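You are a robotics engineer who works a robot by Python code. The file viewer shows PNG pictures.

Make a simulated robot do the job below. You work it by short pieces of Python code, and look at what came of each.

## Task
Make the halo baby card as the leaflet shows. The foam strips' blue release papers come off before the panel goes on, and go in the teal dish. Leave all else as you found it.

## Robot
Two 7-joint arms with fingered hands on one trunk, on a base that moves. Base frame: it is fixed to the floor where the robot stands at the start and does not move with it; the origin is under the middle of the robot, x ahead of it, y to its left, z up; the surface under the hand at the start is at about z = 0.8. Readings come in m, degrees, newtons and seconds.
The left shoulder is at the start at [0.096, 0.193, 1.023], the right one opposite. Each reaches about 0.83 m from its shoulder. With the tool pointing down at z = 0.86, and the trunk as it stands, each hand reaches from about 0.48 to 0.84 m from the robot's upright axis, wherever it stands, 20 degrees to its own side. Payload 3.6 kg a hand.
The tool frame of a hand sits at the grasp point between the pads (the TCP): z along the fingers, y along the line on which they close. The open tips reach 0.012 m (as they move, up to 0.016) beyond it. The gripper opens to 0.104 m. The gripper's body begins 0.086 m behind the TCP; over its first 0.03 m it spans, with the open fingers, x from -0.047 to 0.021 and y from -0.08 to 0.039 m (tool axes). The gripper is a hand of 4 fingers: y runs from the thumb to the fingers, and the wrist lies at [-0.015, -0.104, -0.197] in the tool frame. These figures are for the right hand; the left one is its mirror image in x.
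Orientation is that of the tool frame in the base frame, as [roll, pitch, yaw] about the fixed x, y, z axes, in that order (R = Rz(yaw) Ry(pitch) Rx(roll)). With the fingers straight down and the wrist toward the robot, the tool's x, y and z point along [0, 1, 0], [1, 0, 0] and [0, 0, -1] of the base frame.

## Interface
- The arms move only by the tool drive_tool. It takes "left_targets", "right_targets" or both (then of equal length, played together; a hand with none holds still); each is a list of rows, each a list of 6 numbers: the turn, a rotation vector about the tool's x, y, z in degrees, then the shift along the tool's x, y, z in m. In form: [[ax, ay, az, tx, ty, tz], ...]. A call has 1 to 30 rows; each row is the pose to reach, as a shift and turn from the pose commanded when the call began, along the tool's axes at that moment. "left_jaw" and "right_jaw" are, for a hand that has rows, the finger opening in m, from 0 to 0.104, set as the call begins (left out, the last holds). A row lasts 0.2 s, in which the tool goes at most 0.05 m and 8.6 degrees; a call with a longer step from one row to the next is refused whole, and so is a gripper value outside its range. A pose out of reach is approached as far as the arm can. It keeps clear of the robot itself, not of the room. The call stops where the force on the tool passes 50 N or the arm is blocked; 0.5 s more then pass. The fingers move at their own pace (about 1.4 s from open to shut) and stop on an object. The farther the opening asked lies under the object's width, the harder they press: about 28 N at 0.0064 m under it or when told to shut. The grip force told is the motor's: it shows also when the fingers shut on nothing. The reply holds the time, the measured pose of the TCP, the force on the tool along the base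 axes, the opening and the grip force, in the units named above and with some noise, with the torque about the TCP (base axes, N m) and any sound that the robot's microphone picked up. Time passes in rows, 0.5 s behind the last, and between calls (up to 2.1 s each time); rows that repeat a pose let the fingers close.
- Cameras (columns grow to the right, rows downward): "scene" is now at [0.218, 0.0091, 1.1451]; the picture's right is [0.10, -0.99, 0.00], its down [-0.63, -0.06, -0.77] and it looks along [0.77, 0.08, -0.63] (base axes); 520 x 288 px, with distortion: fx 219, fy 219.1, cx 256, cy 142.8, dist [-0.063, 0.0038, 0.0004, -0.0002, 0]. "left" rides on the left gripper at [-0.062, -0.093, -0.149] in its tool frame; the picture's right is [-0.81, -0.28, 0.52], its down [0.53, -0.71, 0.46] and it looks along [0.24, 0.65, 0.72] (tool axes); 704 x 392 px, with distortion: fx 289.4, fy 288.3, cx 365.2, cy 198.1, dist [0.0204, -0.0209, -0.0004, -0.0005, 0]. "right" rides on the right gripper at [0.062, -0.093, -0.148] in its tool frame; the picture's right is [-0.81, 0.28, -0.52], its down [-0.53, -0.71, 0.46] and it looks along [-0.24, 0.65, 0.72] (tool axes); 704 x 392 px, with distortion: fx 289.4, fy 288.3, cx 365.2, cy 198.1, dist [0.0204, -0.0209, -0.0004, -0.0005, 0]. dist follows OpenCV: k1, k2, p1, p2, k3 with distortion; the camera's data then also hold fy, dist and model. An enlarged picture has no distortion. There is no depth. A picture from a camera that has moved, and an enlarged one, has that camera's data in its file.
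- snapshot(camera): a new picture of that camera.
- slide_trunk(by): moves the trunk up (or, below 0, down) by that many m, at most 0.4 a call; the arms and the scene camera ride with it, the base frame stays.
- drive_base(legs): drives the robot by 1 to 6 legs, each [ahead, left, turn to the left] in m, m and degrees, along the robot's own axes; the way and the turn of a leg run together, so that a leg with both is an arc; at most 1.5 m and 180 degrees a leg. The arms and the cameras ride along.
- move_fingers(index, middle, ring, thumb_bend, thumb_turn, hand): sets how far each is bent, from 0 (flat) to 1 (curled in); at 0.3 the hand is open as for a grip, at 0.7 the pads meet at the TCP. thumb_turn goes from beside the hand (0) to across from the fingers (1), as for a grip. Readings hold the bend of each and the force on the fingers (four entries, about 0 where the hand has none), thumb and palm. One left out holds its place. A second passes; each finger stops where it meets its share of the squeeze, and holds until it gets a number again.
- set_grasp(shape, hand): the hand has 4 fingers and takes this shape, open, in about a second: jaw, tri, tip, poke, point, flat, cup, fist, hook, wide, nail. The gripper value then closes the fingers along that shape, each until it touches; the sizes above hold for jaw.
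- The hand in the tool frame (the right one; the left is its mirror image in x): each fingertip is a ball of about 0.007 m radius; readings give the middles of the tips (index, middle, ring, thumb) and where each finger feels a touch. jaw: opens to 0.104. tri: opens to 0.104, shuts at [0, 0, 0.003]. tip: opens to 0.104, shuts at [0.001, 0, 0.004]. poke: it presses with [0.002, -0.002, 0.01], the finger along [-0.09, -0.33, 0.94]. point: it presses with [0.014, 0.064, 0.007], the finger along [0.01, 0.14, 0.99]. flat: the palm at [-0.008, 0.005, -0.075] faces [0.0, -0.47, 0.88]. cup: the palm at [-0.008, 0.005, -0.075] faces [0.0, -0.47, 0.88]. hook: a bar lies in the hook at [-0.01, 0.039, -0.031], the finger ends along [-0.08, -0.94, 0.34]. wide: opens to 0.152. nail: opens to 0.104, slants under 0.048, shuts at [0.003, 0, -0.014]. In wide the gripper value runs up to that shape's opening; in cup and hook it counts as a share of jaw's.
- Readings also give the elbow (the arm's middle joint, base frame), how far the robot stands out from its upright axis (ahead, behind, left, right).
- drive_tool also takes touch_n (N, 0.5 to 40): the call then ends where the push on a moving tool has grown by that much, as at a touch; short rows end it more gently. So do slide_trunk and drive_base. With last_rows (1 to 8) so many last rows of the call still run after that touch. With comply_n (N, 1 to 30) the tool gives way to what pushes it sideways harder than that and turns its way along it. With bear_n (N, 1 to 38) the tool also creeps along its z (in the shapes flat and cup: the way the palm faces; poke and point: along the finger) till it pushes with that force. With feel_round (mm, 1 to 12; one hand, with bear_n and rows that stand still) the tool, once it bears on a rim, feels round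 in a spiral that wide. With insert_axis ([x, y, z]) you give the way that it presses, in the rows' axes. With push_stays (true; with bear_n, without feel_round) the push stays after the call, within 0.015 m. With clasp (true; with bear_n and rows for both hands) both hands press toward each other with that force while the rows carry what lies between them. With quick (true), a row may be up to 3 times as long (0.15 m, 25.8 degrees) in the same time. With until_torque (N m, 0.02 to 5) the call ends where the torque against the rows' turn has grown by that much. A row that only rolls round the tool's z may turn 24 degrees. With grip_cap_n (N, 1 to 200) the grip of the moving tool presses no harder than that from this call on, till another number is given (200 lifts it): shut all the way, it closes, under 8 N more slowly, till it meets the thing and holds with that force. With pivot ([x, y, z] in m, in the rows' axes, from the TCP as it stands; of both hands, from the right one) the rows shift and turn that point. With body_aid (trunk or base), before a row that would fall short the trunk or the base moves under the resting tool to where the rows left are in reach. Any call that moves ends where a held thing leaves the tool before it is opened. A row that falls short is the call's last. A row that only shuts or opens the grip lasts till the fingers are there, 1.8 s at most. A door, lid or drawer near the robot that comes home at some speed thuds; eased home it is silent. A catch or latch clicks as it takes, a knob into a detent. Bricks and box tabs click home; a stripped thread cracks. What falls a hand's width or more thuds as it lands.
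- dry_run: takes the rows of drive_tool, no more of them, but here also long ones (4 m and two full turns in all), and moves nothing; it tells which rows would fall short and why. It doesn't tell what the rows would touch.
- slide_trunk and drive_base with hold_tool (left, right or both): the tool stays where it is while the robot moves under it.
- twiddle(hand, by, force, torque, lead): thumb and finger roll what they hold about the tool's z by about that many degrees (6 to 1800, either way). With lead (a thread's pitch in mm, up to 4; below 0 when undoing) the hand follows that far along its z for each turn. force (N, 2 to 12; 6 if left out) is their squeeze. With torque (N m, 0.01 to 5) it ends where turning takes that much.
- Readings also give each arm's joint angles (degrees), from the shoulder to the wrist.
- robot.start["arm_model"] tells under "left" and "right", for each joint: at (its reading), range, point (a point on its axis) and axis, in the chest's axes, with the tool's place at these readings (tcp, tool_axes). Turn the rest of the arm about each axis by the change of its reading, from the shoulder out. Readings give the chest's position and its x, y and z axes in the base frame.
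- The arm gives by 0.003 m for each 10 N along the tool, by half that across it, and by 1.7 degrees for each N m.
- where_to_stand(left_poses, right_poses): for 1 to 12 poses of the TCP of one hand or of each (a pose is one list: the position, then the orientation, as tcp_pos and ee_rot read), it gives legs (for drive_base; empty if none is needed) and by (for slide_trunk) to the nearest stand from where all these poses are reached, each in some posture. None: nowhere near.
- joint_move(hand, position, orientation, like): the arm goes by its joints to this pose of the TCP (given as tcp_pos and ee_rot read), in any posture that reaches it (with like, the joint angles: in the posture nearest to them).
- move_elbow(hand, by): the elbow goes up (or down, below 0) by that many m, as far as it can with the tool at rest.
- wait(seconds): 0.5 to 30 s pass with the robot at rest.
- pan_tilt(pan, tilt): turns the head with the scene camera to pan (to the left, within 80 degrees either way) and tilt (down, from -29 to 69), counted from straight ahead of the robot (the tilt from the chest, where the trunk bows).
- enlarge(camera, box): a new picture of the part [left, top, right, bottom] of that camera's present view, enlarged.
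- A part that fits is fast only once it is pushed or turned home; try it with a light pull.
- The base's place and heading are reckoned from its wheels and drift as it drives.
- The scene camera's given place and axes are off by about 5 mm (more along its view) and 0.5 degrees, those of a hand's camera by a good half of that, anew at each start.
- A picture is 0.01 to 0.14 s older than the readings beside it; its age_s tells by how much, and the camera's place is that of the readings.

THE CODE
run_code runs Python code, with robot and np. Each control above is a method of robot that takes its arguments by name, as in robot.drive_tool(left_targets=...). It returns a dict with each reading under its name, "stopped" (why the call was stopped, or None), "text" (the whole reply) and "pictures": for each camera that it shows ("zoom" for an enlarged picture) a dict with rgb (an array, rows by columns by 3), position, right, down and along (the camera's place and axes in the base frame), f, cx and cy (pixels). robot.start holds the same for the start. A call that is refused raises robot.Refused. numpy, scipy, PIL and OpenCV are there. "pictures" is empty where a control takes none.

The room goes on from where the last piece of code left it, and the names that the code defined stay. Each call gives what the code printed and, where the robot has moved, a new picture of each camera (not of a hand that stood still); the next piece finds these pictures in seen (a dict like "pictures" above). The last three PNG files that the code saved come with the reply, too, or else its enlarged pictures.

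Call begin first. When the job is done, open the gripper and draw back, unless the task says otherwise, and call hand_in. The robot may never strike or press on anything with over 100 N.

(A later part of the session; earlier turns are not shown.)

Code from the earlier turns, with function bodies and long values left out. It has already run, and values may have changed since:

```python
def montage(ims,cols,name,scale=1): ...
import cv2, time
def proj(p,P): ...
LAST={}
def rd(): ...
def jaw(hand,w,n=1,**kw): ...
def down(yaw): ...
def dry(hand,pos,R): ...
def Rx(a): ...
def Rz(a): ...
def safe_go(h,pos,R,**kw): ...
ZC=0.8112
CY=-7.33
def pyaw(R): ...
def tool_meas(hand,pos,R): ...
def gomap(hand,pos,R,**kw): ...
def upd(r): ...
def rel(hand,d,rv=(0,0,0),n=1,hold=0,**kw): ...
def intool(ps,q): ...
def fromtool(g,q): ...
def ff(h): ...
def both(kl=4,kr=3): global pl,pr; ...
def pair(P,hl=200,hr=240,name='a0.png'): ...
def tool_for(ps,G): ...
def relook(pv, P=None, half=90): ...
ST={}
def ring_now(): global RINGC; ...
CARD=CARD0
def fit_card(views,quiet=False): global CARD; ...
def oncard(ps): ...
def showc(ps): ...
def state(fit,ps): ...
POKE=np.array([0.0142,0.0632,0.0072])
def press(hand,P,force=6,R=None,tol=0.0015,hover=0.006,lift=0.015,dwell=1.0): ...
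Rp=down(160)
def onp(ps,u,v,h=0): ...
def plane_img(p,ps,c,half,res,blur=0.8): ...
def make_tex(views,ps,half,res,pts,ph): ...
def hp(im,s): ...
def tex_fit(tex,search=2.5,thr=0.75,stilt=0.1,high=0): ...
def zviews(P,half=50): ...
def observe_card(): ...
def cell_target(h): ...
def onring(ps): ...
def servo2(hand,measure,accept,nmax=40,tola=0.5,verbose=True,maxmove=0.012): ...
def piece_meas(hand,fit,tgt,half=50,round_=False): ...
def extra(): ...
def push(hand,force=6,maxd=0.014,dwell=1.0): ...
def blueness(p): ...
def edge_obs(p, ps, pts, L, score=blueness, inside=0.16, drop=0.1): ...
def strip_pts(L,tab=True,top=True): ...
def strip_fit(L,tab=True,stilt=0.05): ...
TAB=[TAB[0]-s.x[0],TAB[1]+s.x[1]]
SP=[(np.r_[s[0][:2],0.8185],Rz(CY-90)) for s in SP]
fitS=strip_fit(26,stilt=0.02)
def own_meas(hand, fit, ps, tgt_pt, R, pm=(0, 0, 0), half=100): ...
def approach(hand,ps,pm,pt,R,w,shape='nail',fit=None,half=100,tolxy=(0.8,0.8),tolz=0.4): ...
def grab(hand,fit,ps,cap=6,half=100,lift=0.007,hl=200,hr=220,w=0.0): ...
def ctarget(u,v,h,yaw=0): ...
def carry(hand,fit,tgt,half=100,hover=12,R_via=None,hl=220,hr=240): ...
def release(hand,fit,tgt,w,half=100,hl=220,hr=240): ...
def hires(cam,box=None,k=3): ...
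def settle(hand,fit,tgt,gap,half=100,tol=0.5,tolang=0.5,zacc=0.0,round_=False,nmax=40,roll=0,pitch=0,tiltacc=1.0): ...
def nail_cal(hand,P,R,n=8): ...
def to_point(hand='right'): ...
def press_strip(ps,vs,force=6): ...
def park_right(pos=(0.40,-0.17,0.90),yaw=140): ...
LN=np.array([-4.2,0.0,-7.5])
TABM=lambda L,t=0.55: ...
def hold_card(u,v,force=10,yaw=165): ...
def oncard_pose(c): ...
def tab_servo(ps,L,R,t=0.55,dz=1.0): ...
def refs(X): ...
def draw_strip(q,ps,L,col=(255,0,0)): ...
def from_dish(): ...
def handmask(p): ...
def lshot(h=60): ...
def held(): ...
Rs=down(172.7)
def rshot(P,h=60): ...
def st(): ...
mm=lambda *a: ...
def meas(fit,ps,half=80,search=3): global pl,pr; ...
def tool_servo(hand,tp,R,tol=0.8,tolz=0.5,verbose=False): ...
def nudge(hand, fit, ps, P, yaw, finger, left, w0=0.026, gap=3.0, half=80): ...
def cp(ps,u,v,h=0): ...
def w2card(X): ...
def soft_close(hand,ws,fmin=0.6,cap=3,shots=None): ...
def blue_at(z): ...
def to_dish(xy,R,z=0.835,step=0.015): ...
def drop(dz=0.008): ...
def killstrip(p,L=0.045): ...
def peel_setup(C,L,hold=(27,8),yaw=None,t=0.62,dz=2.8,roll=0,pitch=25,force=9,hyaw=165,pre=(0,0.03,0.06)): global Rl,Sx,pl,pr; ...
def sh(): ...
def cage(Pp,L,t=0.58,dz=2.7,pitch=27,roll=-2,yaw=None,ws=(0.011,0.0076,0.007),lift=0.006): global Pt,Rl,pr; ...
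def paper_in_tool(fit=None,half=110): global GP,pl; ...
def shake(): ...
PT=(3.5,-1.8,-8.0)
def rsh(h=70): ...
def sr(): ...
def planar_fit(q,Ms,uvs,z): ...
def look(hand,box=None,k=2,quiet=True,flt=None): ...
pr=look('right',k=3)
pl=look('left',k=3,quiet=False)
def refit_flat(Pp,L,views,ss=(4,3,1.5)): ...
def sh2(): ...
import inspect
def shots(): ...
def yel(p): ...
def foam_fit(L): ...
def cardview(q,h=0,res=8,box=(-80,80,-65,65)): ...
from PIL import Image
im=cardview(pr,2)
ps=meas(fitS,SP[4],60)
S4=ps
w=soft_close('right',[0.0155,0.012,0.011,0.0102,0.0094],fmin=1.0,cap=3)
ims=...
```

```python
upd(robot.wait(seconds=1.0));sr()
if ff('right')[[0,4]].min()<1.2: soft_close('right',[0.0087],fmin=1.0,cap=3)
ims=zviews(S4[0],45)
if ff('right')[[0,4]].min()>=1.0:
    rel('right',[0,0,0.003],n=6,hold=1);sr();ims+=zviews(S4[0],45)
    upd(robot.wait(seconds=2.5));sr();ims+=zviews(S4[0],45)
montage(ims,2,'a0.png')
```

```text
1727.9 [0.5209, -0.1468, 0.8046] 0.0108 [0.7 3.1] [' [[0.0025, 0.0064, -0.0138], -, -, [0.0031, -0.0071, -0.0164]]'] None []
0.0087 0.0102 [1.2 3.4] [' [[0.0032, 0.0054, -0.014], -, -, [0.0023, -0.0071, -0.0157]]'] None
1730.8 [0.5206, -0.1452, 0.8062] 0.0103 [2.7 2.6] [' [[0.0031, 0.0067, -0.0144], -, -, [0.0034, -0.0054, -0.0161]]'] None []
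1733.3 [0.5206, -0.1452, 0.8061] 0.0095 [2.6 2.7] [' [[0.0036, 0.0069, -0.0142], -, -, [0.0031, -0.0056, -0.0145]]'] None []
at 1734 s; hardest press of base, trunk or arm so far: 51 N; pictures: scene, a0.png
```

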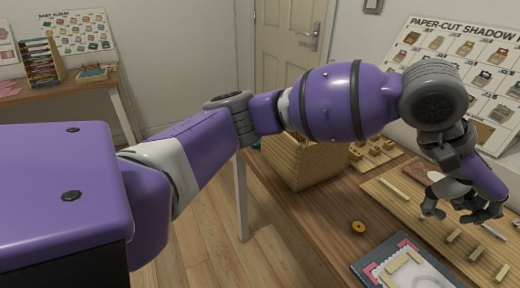

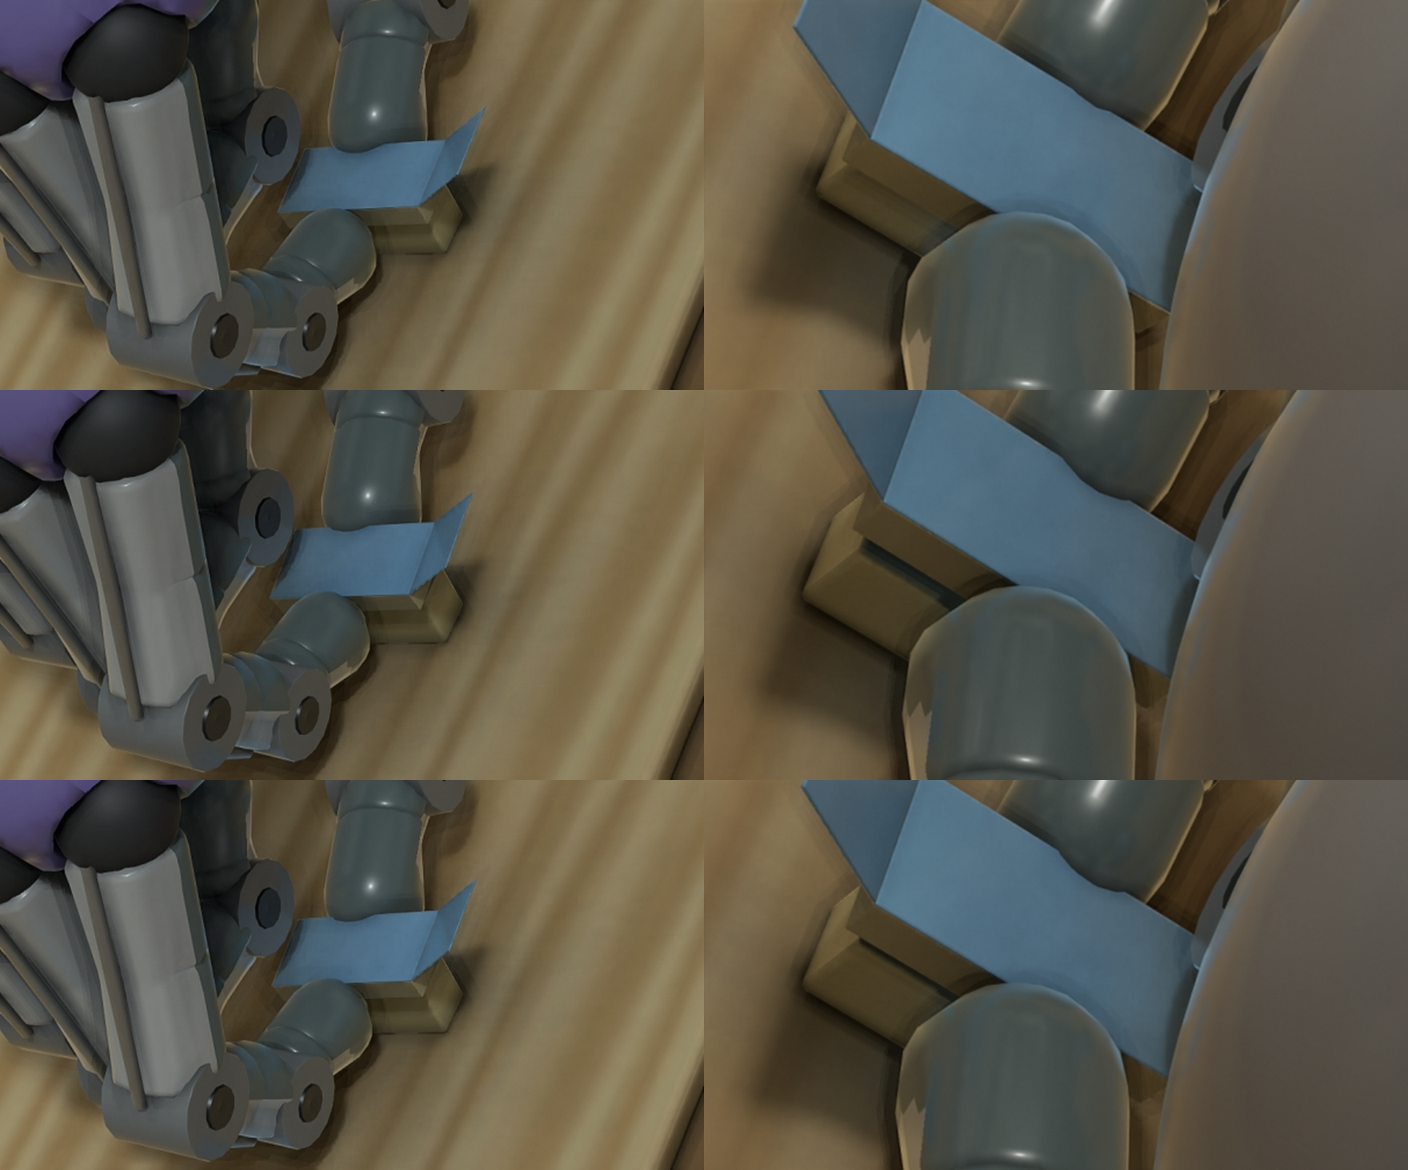

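```python
both(3,3);ps=meas(fitS,(S4[0]+[0,0,0.002],S4[1]),60);G=intool(ps,pr);print(showc(ps),(G[0]*1000).round(1))
safe_go('left',[0.40,0.17,0.90],down(35),step=0.04);sr()
pr=look('right',k=3);p2,n,e=fitS([relook(pr,ps[0],60)],fromtool(G,pr));print(showc(p2),(intool(p2,pr)[0]*1000).round(1),n,e)
G=(G[0],Rs.T@Rz(pyaw(ps[1])-90));ST['G']=G
rel('right',[0,0,0.028],n=5);sr()
if ff('right')[[0,4]].min()<1: raise RuntimeError('lost')
tp,R=tool_for(ctarget(49,42.5,28,-90),G);print(tp,pyaw(R),dry('right',tp,R).split('\n')[0])
gomap('right',tp,R,step=0.02,astep=7);sr()
tp,R=tool_for(ctarget(49,42.5,17,-90),G);gomap('right',tp,R,step=0.005);sr()
both(3,3);fit_card([pl,pr]);ps=meas(fitS,fromtool(G,pr),60);print(showc(ps),(intool(ps,pr)[0]*1000).round(1));qs=pair(ps[0],130,220)
```

```text
on card [148.72 155.6    9.43] yaw 1.42 tilt [ 2.6 -1.7] [  4.4   0.3 -15.5]
1735.1 [0.5208, -0.1457, 0.8059] 0.0093 [2.5 2.5] [' [[0.0031, 0.007, -0.0143], -, -, [0.0018, -0.0061, -0.0151]]'] None []
on card [149.58 156.2   11.09] yaw 2.36 tilt [ 5.3 -1.1] [  4.3  -0.4 -16.9] 27 0.28786102454768137
1736.9 [0.5204, -0.146, 0.8346] 0.0098 [2.7 2.7] [' [[0.0031, 0.0068, -0.014], -, -, [0.0031, -0.0062, -0.0145]]'] None []
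[ 0.415  -0.0367  0.8238] -8.721369833567177 every row is in reach
1740.1 [0.4139, -0.0388, 0.8232] 0.0093 [2.6 2.5] [' [[0.0029, 0.0064, -0.0141], -, -, [0.0034, -0.0065, -0.0144]]'] None []
1741.1 [0.414, -0.034, 0.8122] 0.0092 [2.6 2.6] [' [[0.0035, 0.006, -0.0146], -, -, [0.0031, -0.0062, -0.0147]]'] None []
card pos [0.38   0.0216 0.8112] card [0.43 0.1 ] z-card -0.02 yaw-card -0.00 tilt [0.  0.1] 35 0.17
on card [47.44 42.26 15.92] yaw -90.45 tilt [ 3.9 -0.8] [  4.1   0.4 -15.1]
at 1741 s; hardest press of base, trunk or arm so far: 51 N; pictures: scene, right, left, a0.png
```

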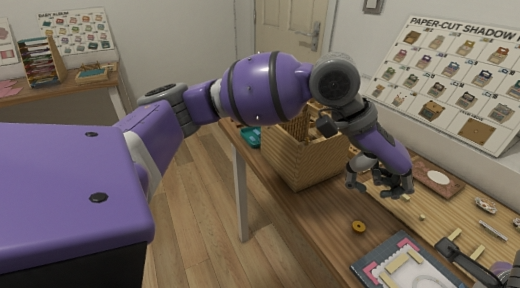

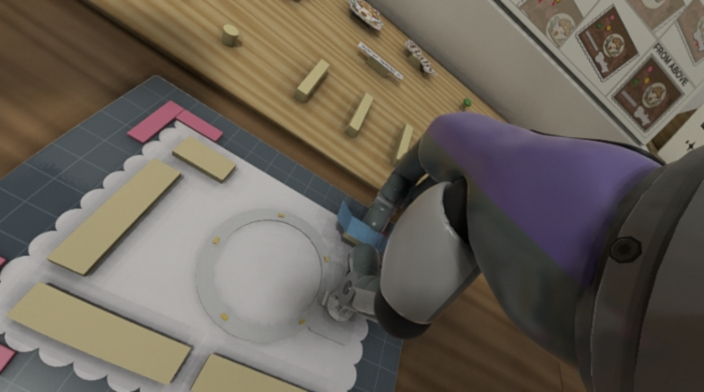

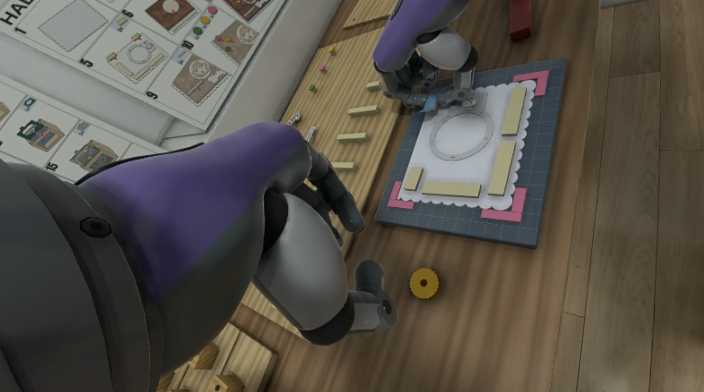

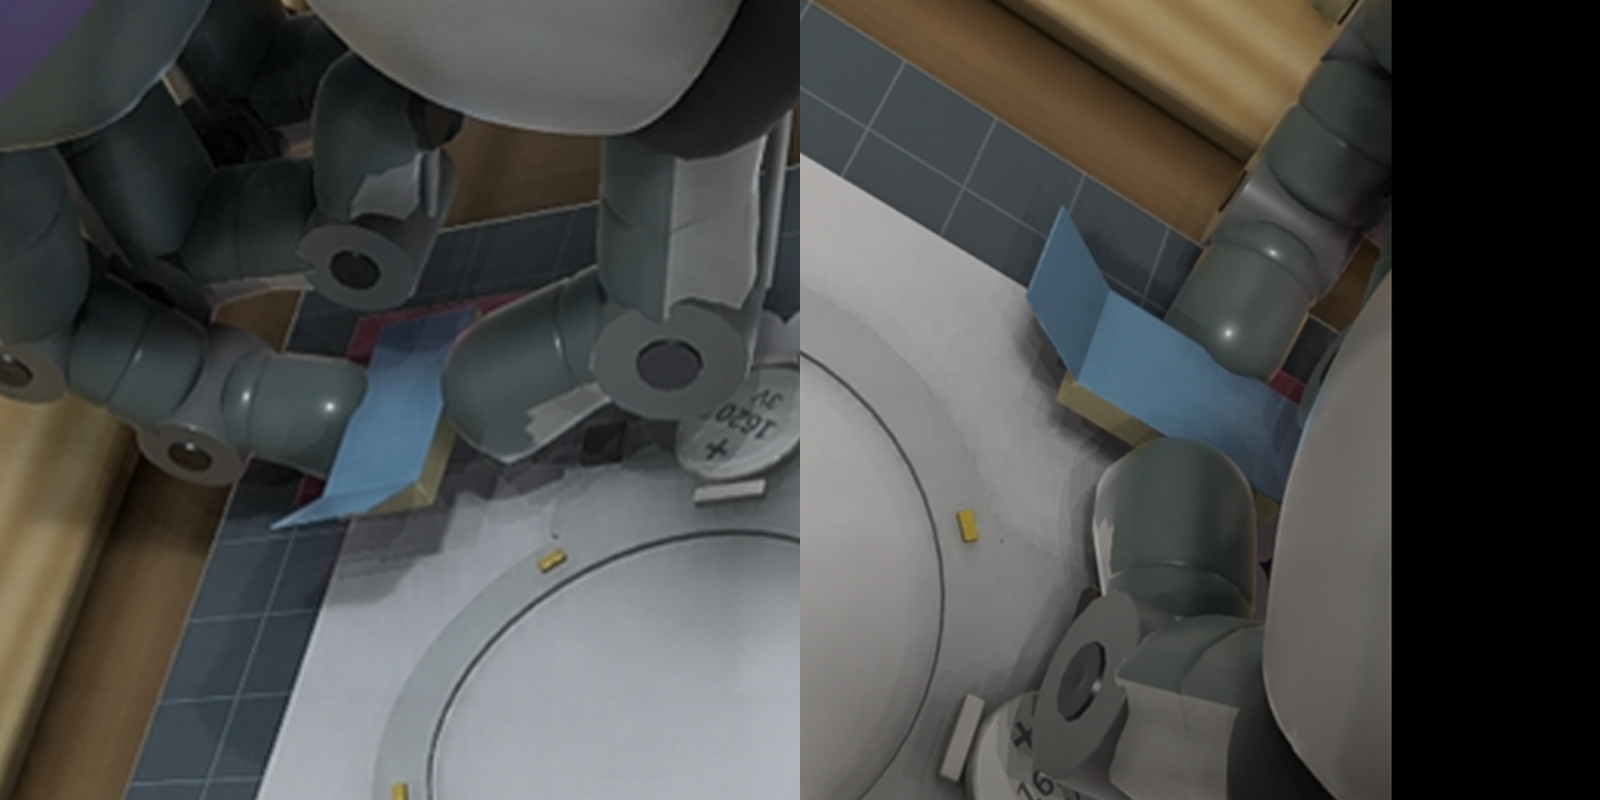

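```python
G=intool(ps,pr);G=(G[0],pr['tcp'][1].T@Rz(pyaw(ps[1])-90))
tp,R=tool_for(ctarget(49,42.0,12.0,-90),G)
c,Rq=pr['tcp'];rel('right',tp-c+[0,0,0.001],n=3);sr()
ok=servo2('right',tool_meas('right',tp,R),lambda e,a,k:np.linalg.norm(e[:2])<0.6+0.04*k and abs(e[2])<0.4+0.04*k and abs(a[2])<0.8,nmax=14,tola=0.6);sr()
both(3,3);ps=meas(fitS,fromtool(G,pr),60);print(showc(ps),(intool(ps,pr)[0]*1000).round(1));qs=pair(ps[0],130,220)
```

```text
1742.3 [0.4141, -0.0357, 0.8098] 0.0104 [2.2 2.3] [' [[0.0027, 0.0068, -0.0131], -, -, [0.0025, -0.0056, -0.0158]]'] None []
   0 [-0.26  0.49  1.68] [ 0.03  0.03 -0.46] [2.2 2.3] -0.6
   1 [-0.83 -0.33  0.55] [ 0.02 -0.01  0.06] [2.2 2.2] 0.2
   2 [-0.7  -0.35  0.5 ] [0.02 0.02 0.03] [2.5 2.5] 0.6
   3 [-0.26  0.54  0.54] [0.02 0.02 0.03] [3.  2.8] 0.2
   4 [-0.17  0.63 -0.55] [0.03 0.   0.03] [2.3 2.3] 0.3
servo ok after 4 [-0.17  0.63 -0.55] [0.03 0.   0.03]
1745.4 [0.4151, -0.0365, 0.8091] 0.01 [2.3 2.3] [' [[0.0023, 0.0069, -0.0145], -, -, [0.0029, -0.0064, -0.0154]]'] None []
on card [48.95 42.8  11.21] yaw -89.82 tilt [ 2.6 -0.4] [  3.9   0.6 -14.7]
at 1746 s; hardest press of base, trunk or arm so far: 51 N; pictures: scene, right, a0.png
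```

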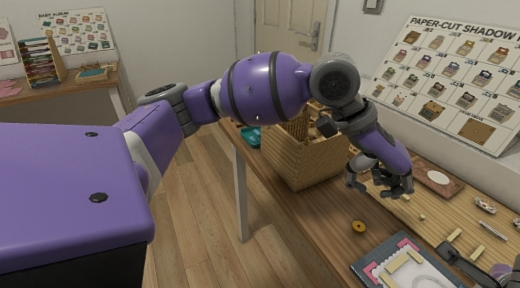

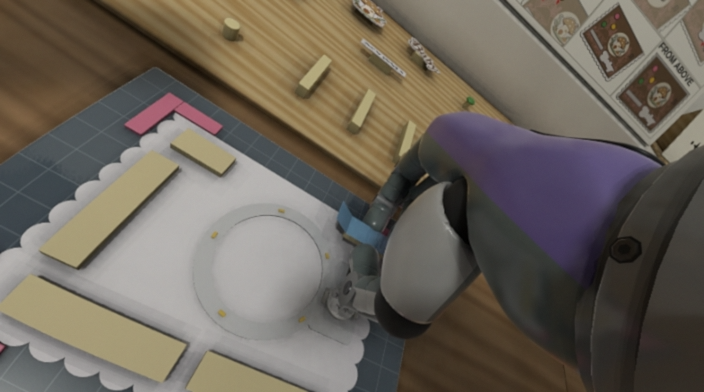

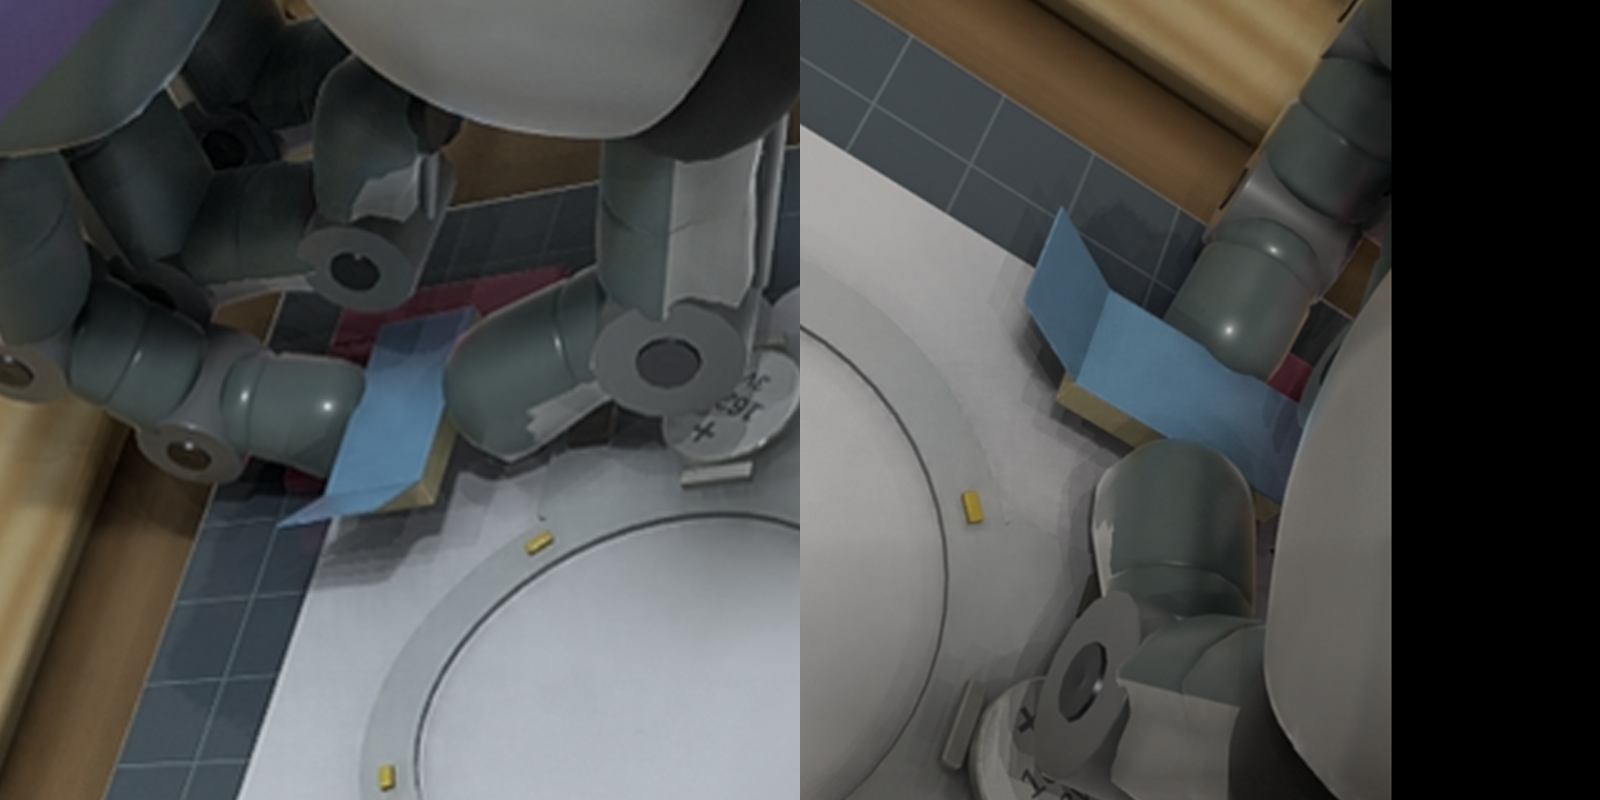

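```python
jaw('right',0.016,5);sr()
p2=meas(fitS,ctarget(49,42.5,4.4,-90),60,4);print(showc(p2));ims=zviews(p2[0],45);montage(ims,2,'a1.png')
if abs(oncard(p2)[0][2]-4.4)<1.2:
    jaw('right',0.0195,3);rel('right',[0,0,0.03],n=6)
    both(3,3);fit_card([pl,pr]);ps=meas(fitS,p2,60);print(showc(ps));qs=pair(ps[0],100,180)
```

```text
1746.9 [0.4152, -0.0371, 0.8084] 0.017 [0.  1.6] [' [-, -, -, [0.0029, -0.0172, -0.0069]]'] None []
on card [49.11 42.53  3.12] yaw -89.08 tilt [-1.  -1.3]
at 1747 s; hardest press of base, trunk or arm so far: 51 N; pictures: scene, right, a1.png
```

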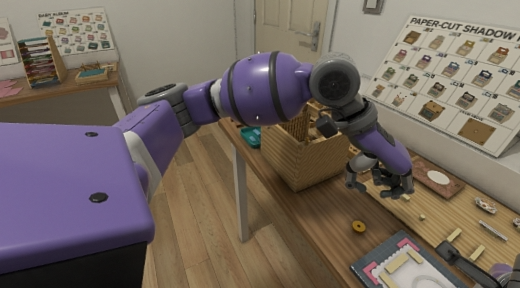

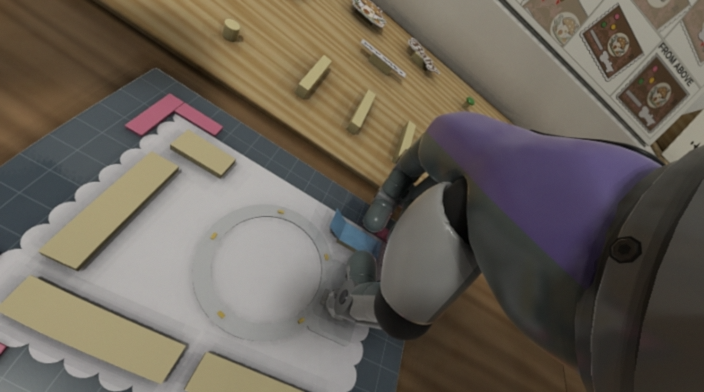

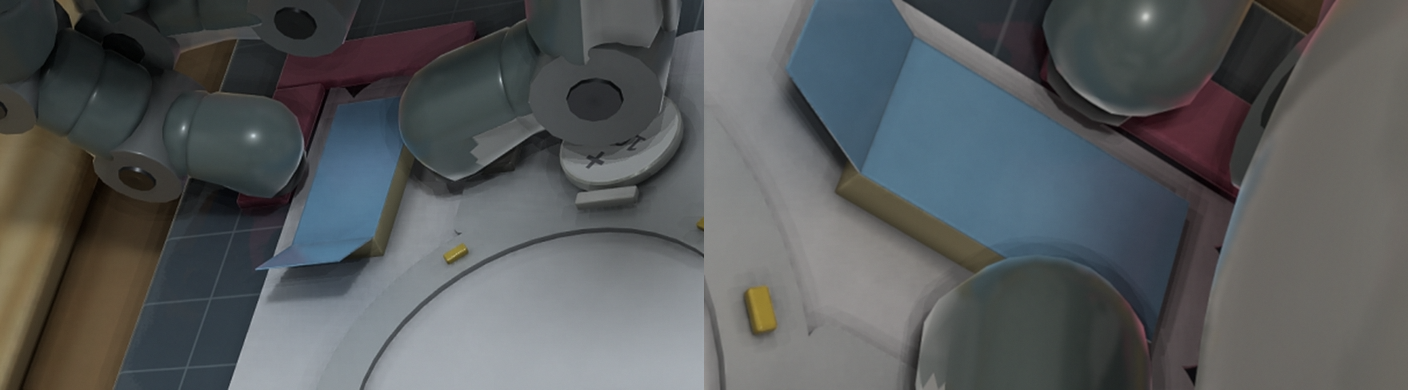

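```python
rel('right',[0,0,0.008],n=5);sr();rel('right',[0,0,0.025],n=3)
both(3,3);fit_card([pl,pr]);ps=meas(fitS,ctarget(49,42.5,4.4,-90),60);print(showc(ps));qs=pair(ps[0],100,180)
print(showc(refit_flat((np.r_[ps[0][:2],ZC+0.0043],ps[1]),26,[pl])),showc(refit_flat((np.r_[ps[0][:2],ZC+0.0043],ps[1]),26,[pr])))
```

```text
1748.2 [0.4126, -0.0389, 0.8154] 0.0165 [0.1 0.1] [] None []
card pos [0.3795 0.0218 0.8112] card [ 0.34 -0.42] z-card -0.02 yaw-card -0.07 tilt [0.  0.1] 42 0.15
on card [49.29 43.08  3.35] yaw -89.64 tilt [-1.  -0.7]
on card [48.39 42.46  4.27] yaw -89.38 tilt [ 0. -0.] 39 0.047846815066034415
on card [49.2  42.64  4.27] yaw -89.47 tilt [ 0. -0.] 34 0.05200566033945912
on card [48.39 42.46  4.27] yaw -89.38 tilt [ 0. -0.] on card [49.2  42.64  4.27] yaw -89.47 tilt [ 0. -0.]
at 1749 s; hardest press of base, trunk or arm so far: 51 N; pictures: scene, right, a0.png
```

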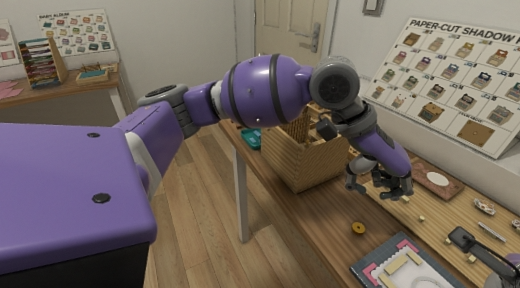

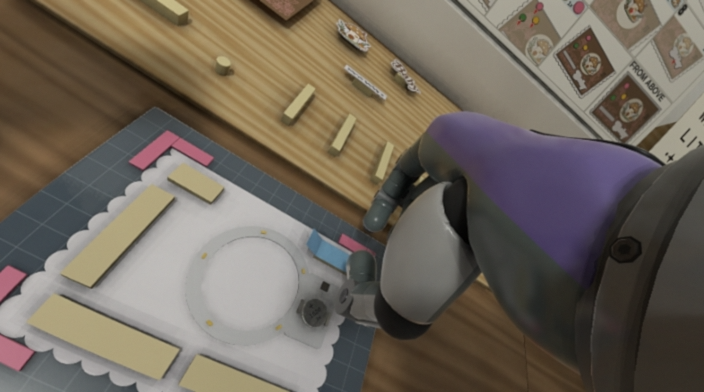

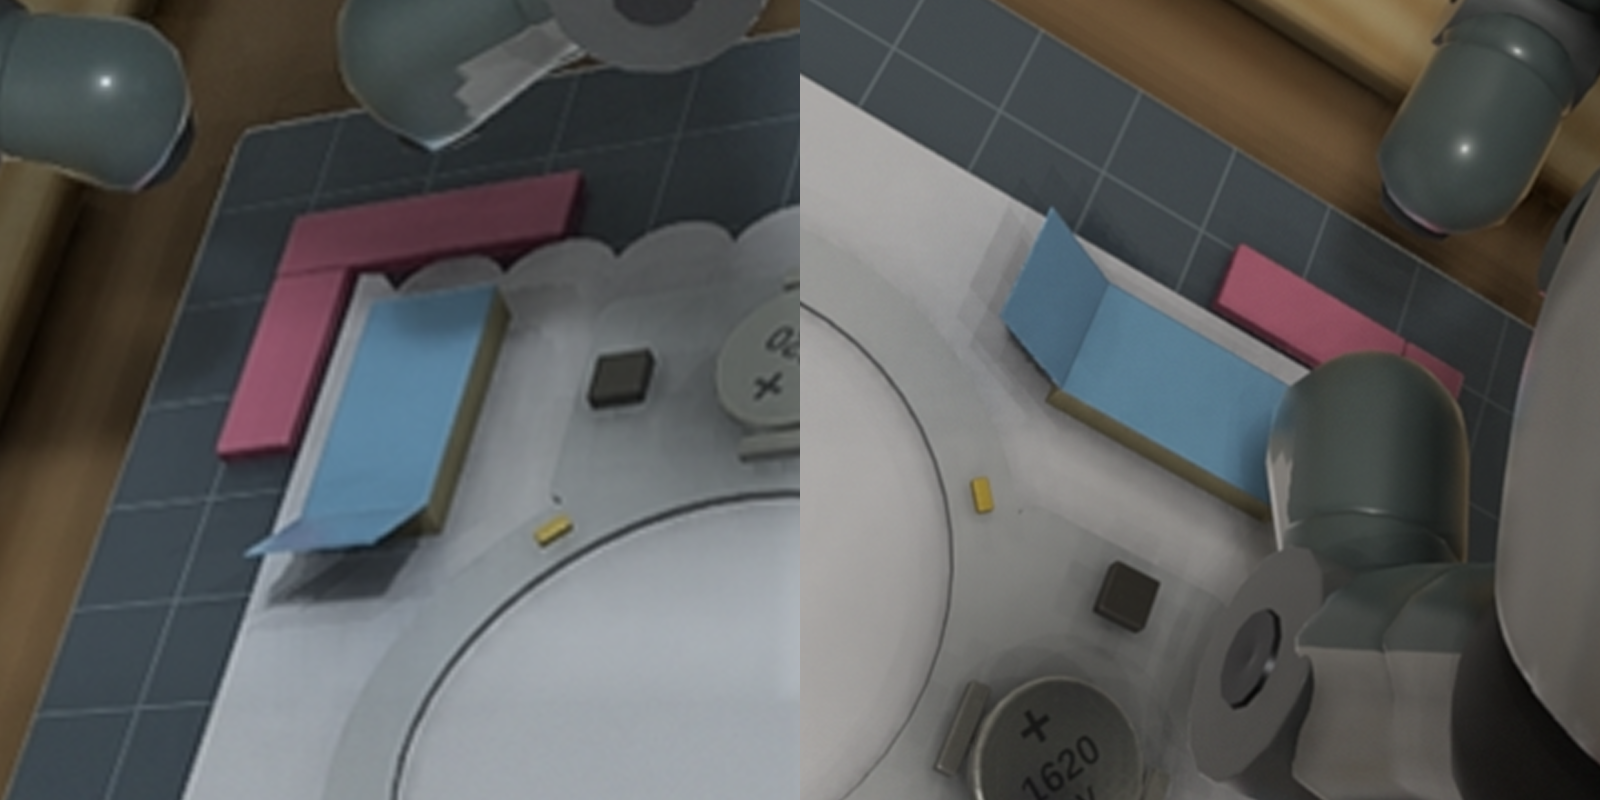

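```python
def nudge2(hand,fit,ps,B,R,finger,left,w0=0.026,half=60,stop=0.2,flat=None):
    # B: world place of the pushing fingertip's middle at the start
    s=1 if finger=='index' else -1
    jaw(hand,w0,4);t=np.array([3.0 if hand=='right' else -3.5,s*(w0*500+7.6)-(0.5 if hand=='right' else 0),-12.0 if hand=='right' else -14.8])/1000
    tp=B-R@t
    gomap(hand,tp+[0,0,0.025],R);gomap(hand,tp+[0,0,0.010],R)
    if not tool_servo(hand,tp,R): raise RuntimeError('servo')
    both(3,3);fit_card([pl,pr]);ps=meas(fit,ps,half);l=left(ps);w=w0;print('start',showc(ps),round(l,2))
    while l>stop and w>w0-0.018:
        w-=min(0.0016,max(0.0005,l*0.001));jaw(hand,w,4);ps=meas(fit,ps,half,2);l=left(ps);print('  ',round(w,4),LAST[hand+'_grip_width'],showc(ps),round(l,2),ff(hand)[[0,4]])
        if ff(hand).max()>1.5: break
    jaw(hand,w0,4);rel(hand,[0,0,0.03],n=5)
    return ps
ps=ctarget(49,42.6,4.3,-89.5)
ps=nudge2('right',fitS,ps,onp(CARD,49.3,48.95+6.3+2.0,9.4),down(CY+90)@Rx(6),'index',lambda p:oncard(p)[0][1]-41.0)
both(3,3);fit_card([pl,pr]);ps=meas(fitS,ps,60);print(showc(ps));qs=pair(ps[0],100,180)
refit_flat((np.r_[ps[0][:2],ZC+0.0043],ps[1]),26,[pl]);S4=refit_flat((np.r_[ps[0][:2],ZC+0.0043],ps[1]),26,[pr])
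```

```text
servo ok after 3 [ 0.17  0.64 -0.16] [ 0.21  0.21 -0.13]
card pos [0.3795 0.0217 0.8112] card [ 0.37 -0.43] z-card -0.03 yaw-card -0.09 tilt [-0.  0.] 38 0.2
start on card [49.24 43.28  3.26] yaw -89.49 tilt [-1.2 -0.9] 2.28
   0.0244 0.0252 on card [49.42 43.37  3.13] yaw -89.48 tilt [-1.2 -0.9] 2.37 [0.1 0. ]
   0.0228 0.023 on card [49.42 43.36  3.16] yaw -89.50 tilt [-1.3 -0.8] 2.36 [0.1 0. ]
   0.0212 0.0219 on card [49.4  43.33  3.2 ] yaw -89.47 tilt [-1.5 -0.8] 2.33 [0.  0.1]
   0.0196 0.0185 on card [49.27 42.3   3.18] yaw -90.69 tilt [-1.4 -1. ] 1.3 [0.  0.1]
   0.0183 0.0185 on card [49.32 42.29  3.17] yaw -90.71 tilt [-1.5 -0.9] 1.29 [0.1 0. ]
   0.017 0.0177 on card [49.26 41.86  3.26] yaw -91.50 tilt [-1.3 -0.9] 0.86 [0.1 0. ]
   0.0162 0.0177 on card [49.31 41.93  3.14] yaw -91.55 tilt [-1.4 -0.9] 0.93 [0.1 0. ]
   0.0152 0.0145 on card [49.07 40.08  3.28] yaw -94.32 tilt [-1.7 -1. ] -0.92 [0.  0.1]
card pos [0.3795 0.0218 0.8112] card [ 0.34 -0.43] z-card -0.04 yaw-card -0.07 tilt [-0.  0.] 47 0.14
on card [48.94 39.81  3.5 ] yaw -94.46 tilt [-1.2 -0.9]
on card [48.16 39.27  4.34] yaw -94.36 tilt [ 0. -0.] 42 0.07605874848910141
on card [48.56 39.48  4.34] yaw -93.82 tilt [ 0. -0.] 33 0.18122077270893414
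at 1766 s; hardest press of base, trunk or arm so far: 51 N; pictures: scene, right, a0.png
```

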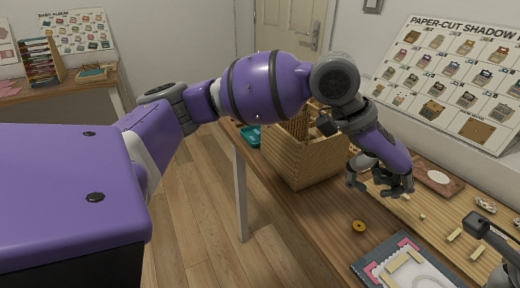

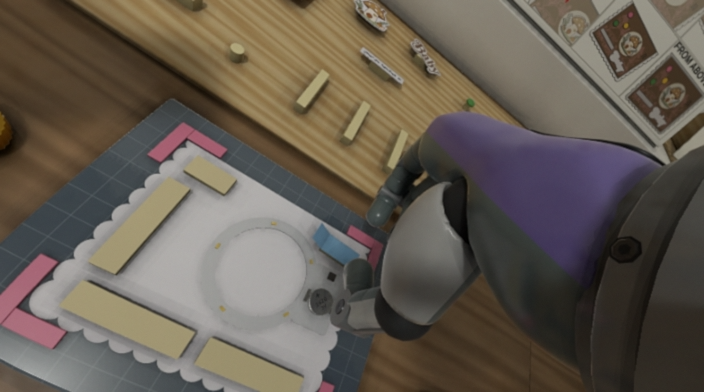

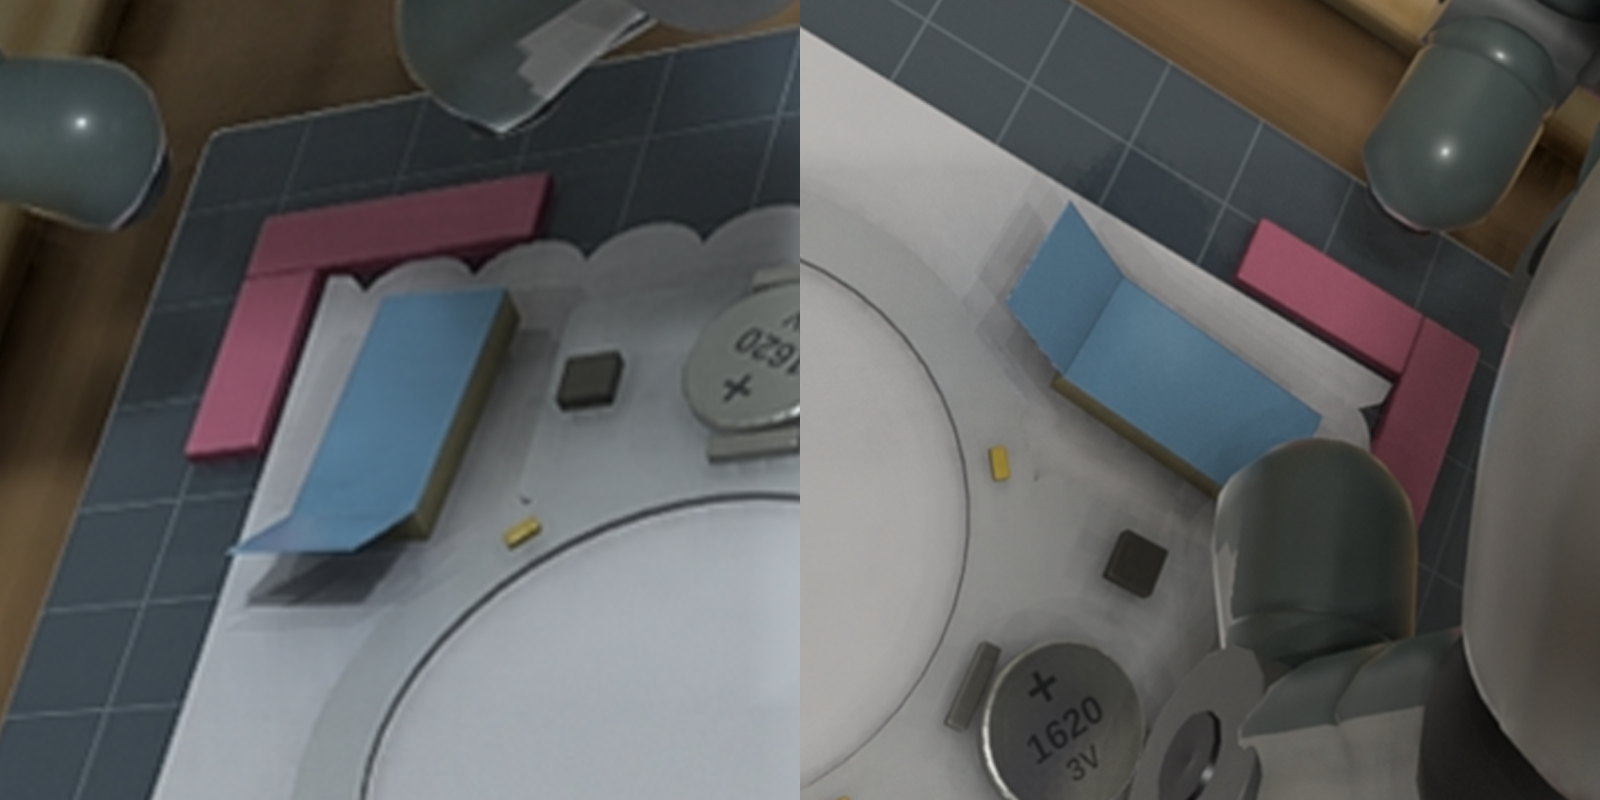

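```python
def nudge3(hand,fit,ps,B,R,finger,left,w0=0.026,half=60,stop=0.2,step=0.0008):
    s=1 if finger=='index' else -1
    jaw(hand,w0,4);t=np.array([3.0 if hand=='right' else -3.5,s*(w0*500+7.6)-(0.5 if hand=='right' else 0),(-12.0 if s>0 else -12.8) if hand=='right' else -14.8])/1000
    tp=B-R@t
    gomap(hand,tp+[0,0,0.025],R);gomap(hand,tp+[0,0,0.010],R)
    if not tool_servo(hand,tp,R,tolz=0.3): raise RuntimeError('servo')
    both(3,3);fit_card([pl,pr]);ps=meas(fit,ps,half);l=left(ps);w=w0;print('start',showc(ps),round(l,2),ff(hand)[[0,4]])
    while l>stop and w>w0-0.016:
        w-=step;jaw(hand,w,4);ps=meas(fit,ps,half,2);l=left(ps);print('  ',round(w,4),LAST[hand+'_grip_width'],showc(ps),round(l,2),ff(hand)[[0,4]])
        if ff(hand).max()>1.5: break
    montage(zviews(ps[0],half),2,'a1.png')
    jaw(hand,w+0.004,4);rel(hand,[0,0,0.03],n=5)
    return ps
ps=nudge3('right',fitS,S4,onp(CARD,57.5,32.4-6.8-1.3,7.6+2.5),down(CY+108)@Rx(-3),'thumb',lambda p:-90-oncard(p)[1],stop=1.3)
both(3,3);fit_card([pl,pr]);ps=meas(fitS,ps,60);print(showc(ps));qs=pair(ps[0],100,180)
refit_flat((np.r_[ps[0][:2],ZC+0.0043],ps[1]),26,[pl]);S4=refit_flat((np.r_[ps[0][:2],ZC+0.0043],ps[1]),26,[pr])
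```

```text
servo ok after 2 [-0.47 -0.6  -0.08] [0.09 0.29 0.1 ]
card pos [0.3795 0.0218 0.8112] card [ 0.35 -0.4 ] z-card -0.04 yaw-card -0.03 tilt [-0.   0.1] 43 0.19
start on card [48.65 39.72  3.84] yaw -94.17 tilt [-1.  -1.1] 4.17 [0. 0.]
   0.0252 0.0246 on card [48.69 39.9   3.73] yaw -94.18 tilt [-0.9 -1.1] 4.18 [0. 0.]
   0.0244 0.0246 on card [48.61 39.83  3.8 ] yaw -94.31 tilt [-0.9 -1.1] 4.31 [0. 0.]
   0.0236 0.023 on card [48.7  39.92  3.7 ] yaw -94.30 tilt [-1. -1.] 4.3 [0. 0.]
   0.0228 0.023 on card [48.71 40.17  3.74] yaw -93.50 tilt [-0.9 -1.1] 3.5 [0.1 0. ]
   0.022 0.023 on card [48.69 40.14  3.76] yaw -93.60 tilt [-0.9 -1. ] 3.6 [0. 0.]
   0.0212 0.0217 on card [48.67 40.31  3.75] yaw -93.18 tilt [-0.9 -1. ] 3.18 [0.  0.1]
   0.0204 0.021 on card [48.72 40.87  3.71] yaw -91.87 tilt [-1.  -1.1] 1.87 [0.  0.1]
   0.0196 0.0197 on card [48.71 41.03  3.71] yaw -91.42 tilt [-1.  -0.9] 1.42 [0. 0.]
   0.0188 0.0197 on card [48.66 40.92  3.89] yaw -91.29 tilt [-0.9 -1.1] 1.29 [0.1 0. ]
card pos [0.3795 0.0218 0.8112] card [ 0.35 -0.39] z-card -0.04 yaw-card -0.04 tilt [-0.   0.1] 49 0.17
on card [48.83 40.9   3.64] yaw -91.48 tilt [-1.  -0.9]
on card [48.31 40.36  4.27] yaw -91.47 tilt [ 0. -0.] 42 0.08163572834851182
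on card [48.67 40.55  4.27] yaw -91.16 tilt [ 0. -0.] 31 0.13406005165637191
at 1782 s; hardest press of base, trunk or arm so far: 51 N; pictures: scene, right, a1.png, a0.png
```

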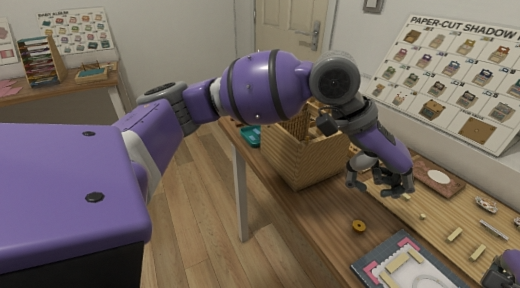

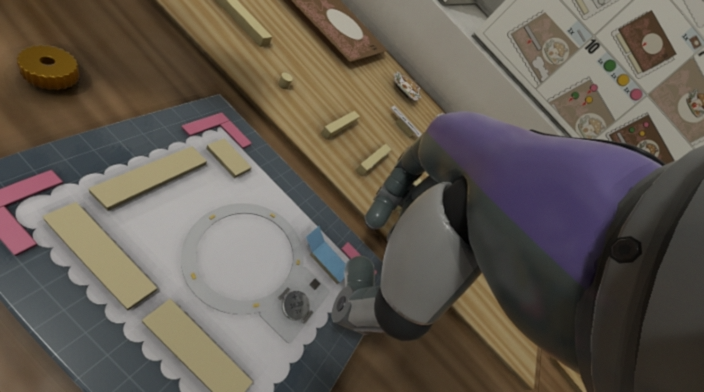

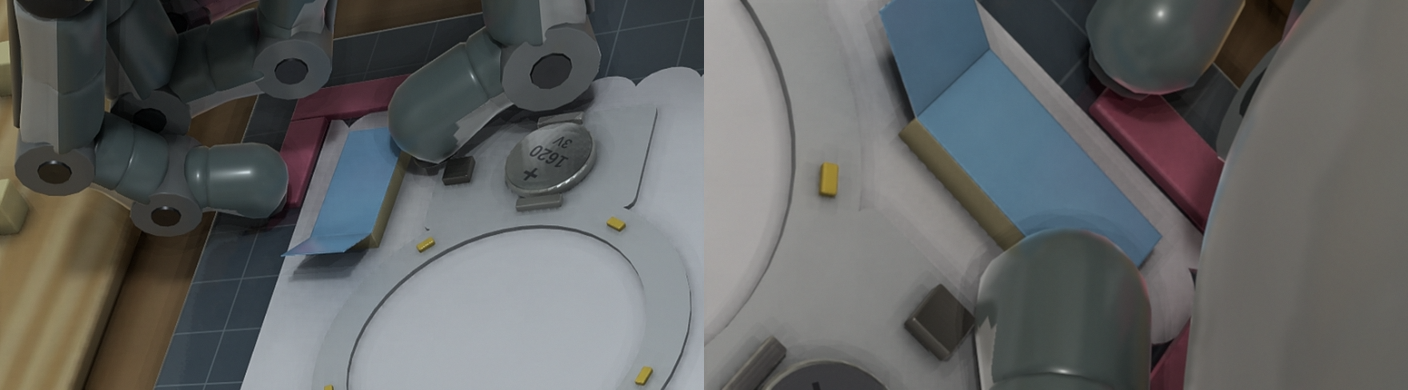

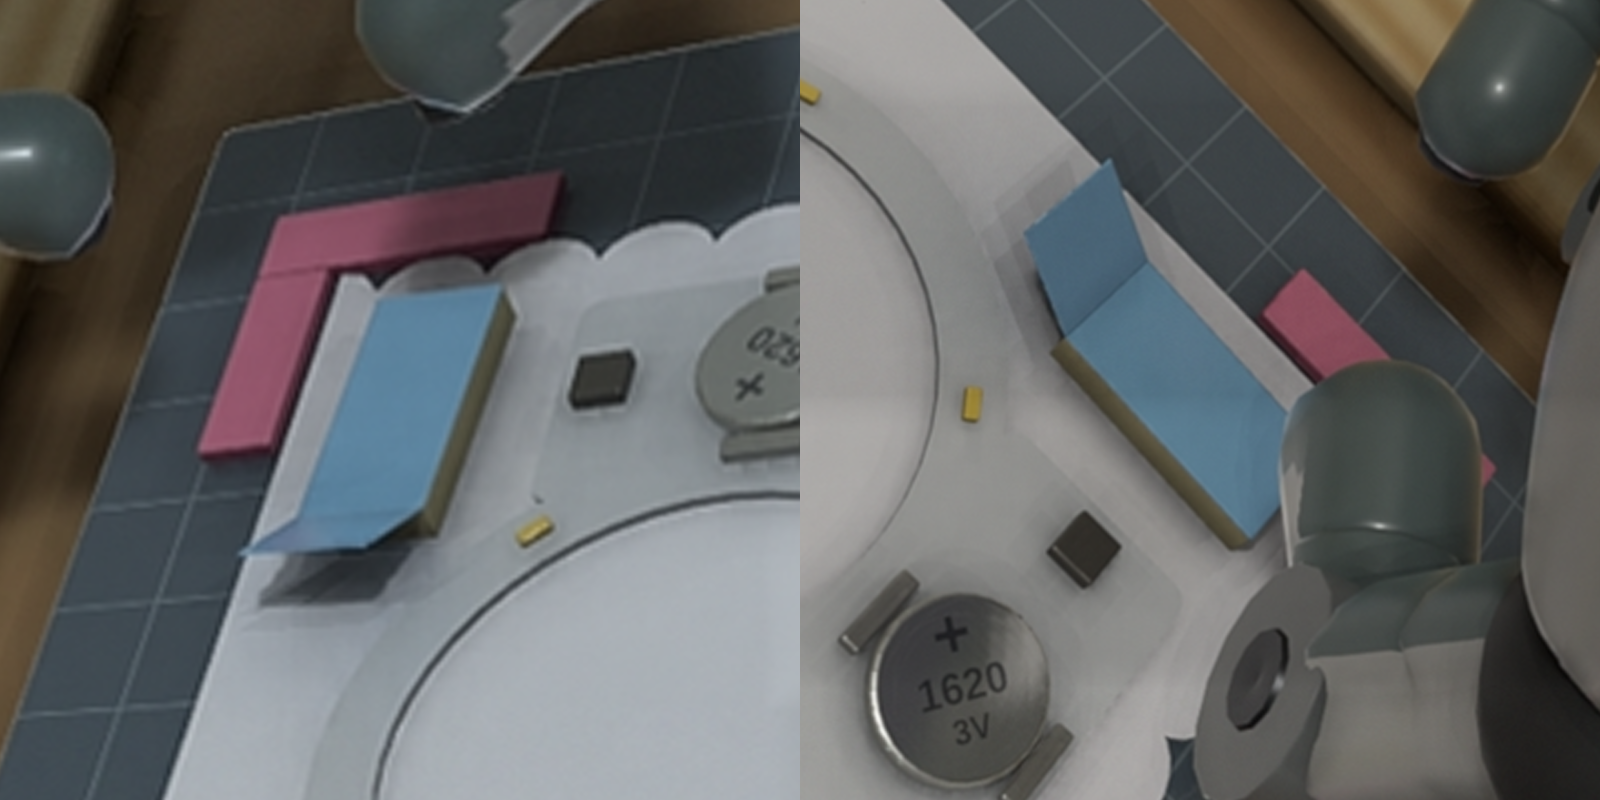

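```python
rel('right',[0,0,0.02],n=2)
safe_go('right',[0.41,-0.09,0.87],down(150))
to_point()
P=onp(CARD,50.5,40.6,4.3)
print(dry('right',P+[0,0,0.015]-Rp@POKE,Rp).split('\n')[0])
press('right',P,14,tol=0.001,lift=0.035,dwell=1.5)
both(3,3);fit_card([pl,pr]);ps=meas(fitS,ctarget(48.7,40.6,4.3,-91.3),60);print(showc(ps));qs=pair(ps[0],100,150)
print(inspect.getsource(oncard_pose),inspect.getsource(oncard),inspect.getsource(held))
```

```text
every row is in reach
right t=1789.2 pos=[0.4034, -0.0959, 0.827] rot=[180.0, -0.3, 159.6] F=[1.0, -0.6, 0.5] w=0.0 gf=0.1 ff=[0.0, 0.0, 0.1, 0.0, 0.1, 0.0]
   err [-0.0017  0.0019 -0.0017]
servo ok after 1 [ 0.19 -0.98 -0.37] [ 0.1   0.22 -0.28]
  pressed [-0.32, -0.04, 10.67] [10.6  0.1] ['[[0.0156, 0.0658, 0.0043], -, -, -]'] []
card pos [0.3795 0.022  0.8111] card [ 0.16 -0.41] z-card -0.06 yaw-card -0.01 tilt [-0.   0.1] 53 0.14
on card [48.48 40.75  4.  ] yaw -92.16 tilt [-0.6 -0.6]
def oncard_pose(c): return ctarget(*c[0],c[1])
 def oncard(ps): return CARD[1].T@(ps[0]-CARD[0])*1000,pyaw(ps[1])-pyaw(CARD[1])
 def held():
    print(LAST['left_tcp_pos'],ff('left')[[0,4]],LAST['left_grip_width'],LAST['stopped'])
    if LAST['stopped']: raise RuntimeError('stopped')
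at 1797 s; hardest press of base, trunk or arm so far: 51 N; pictures: scene, right, a0.png
```

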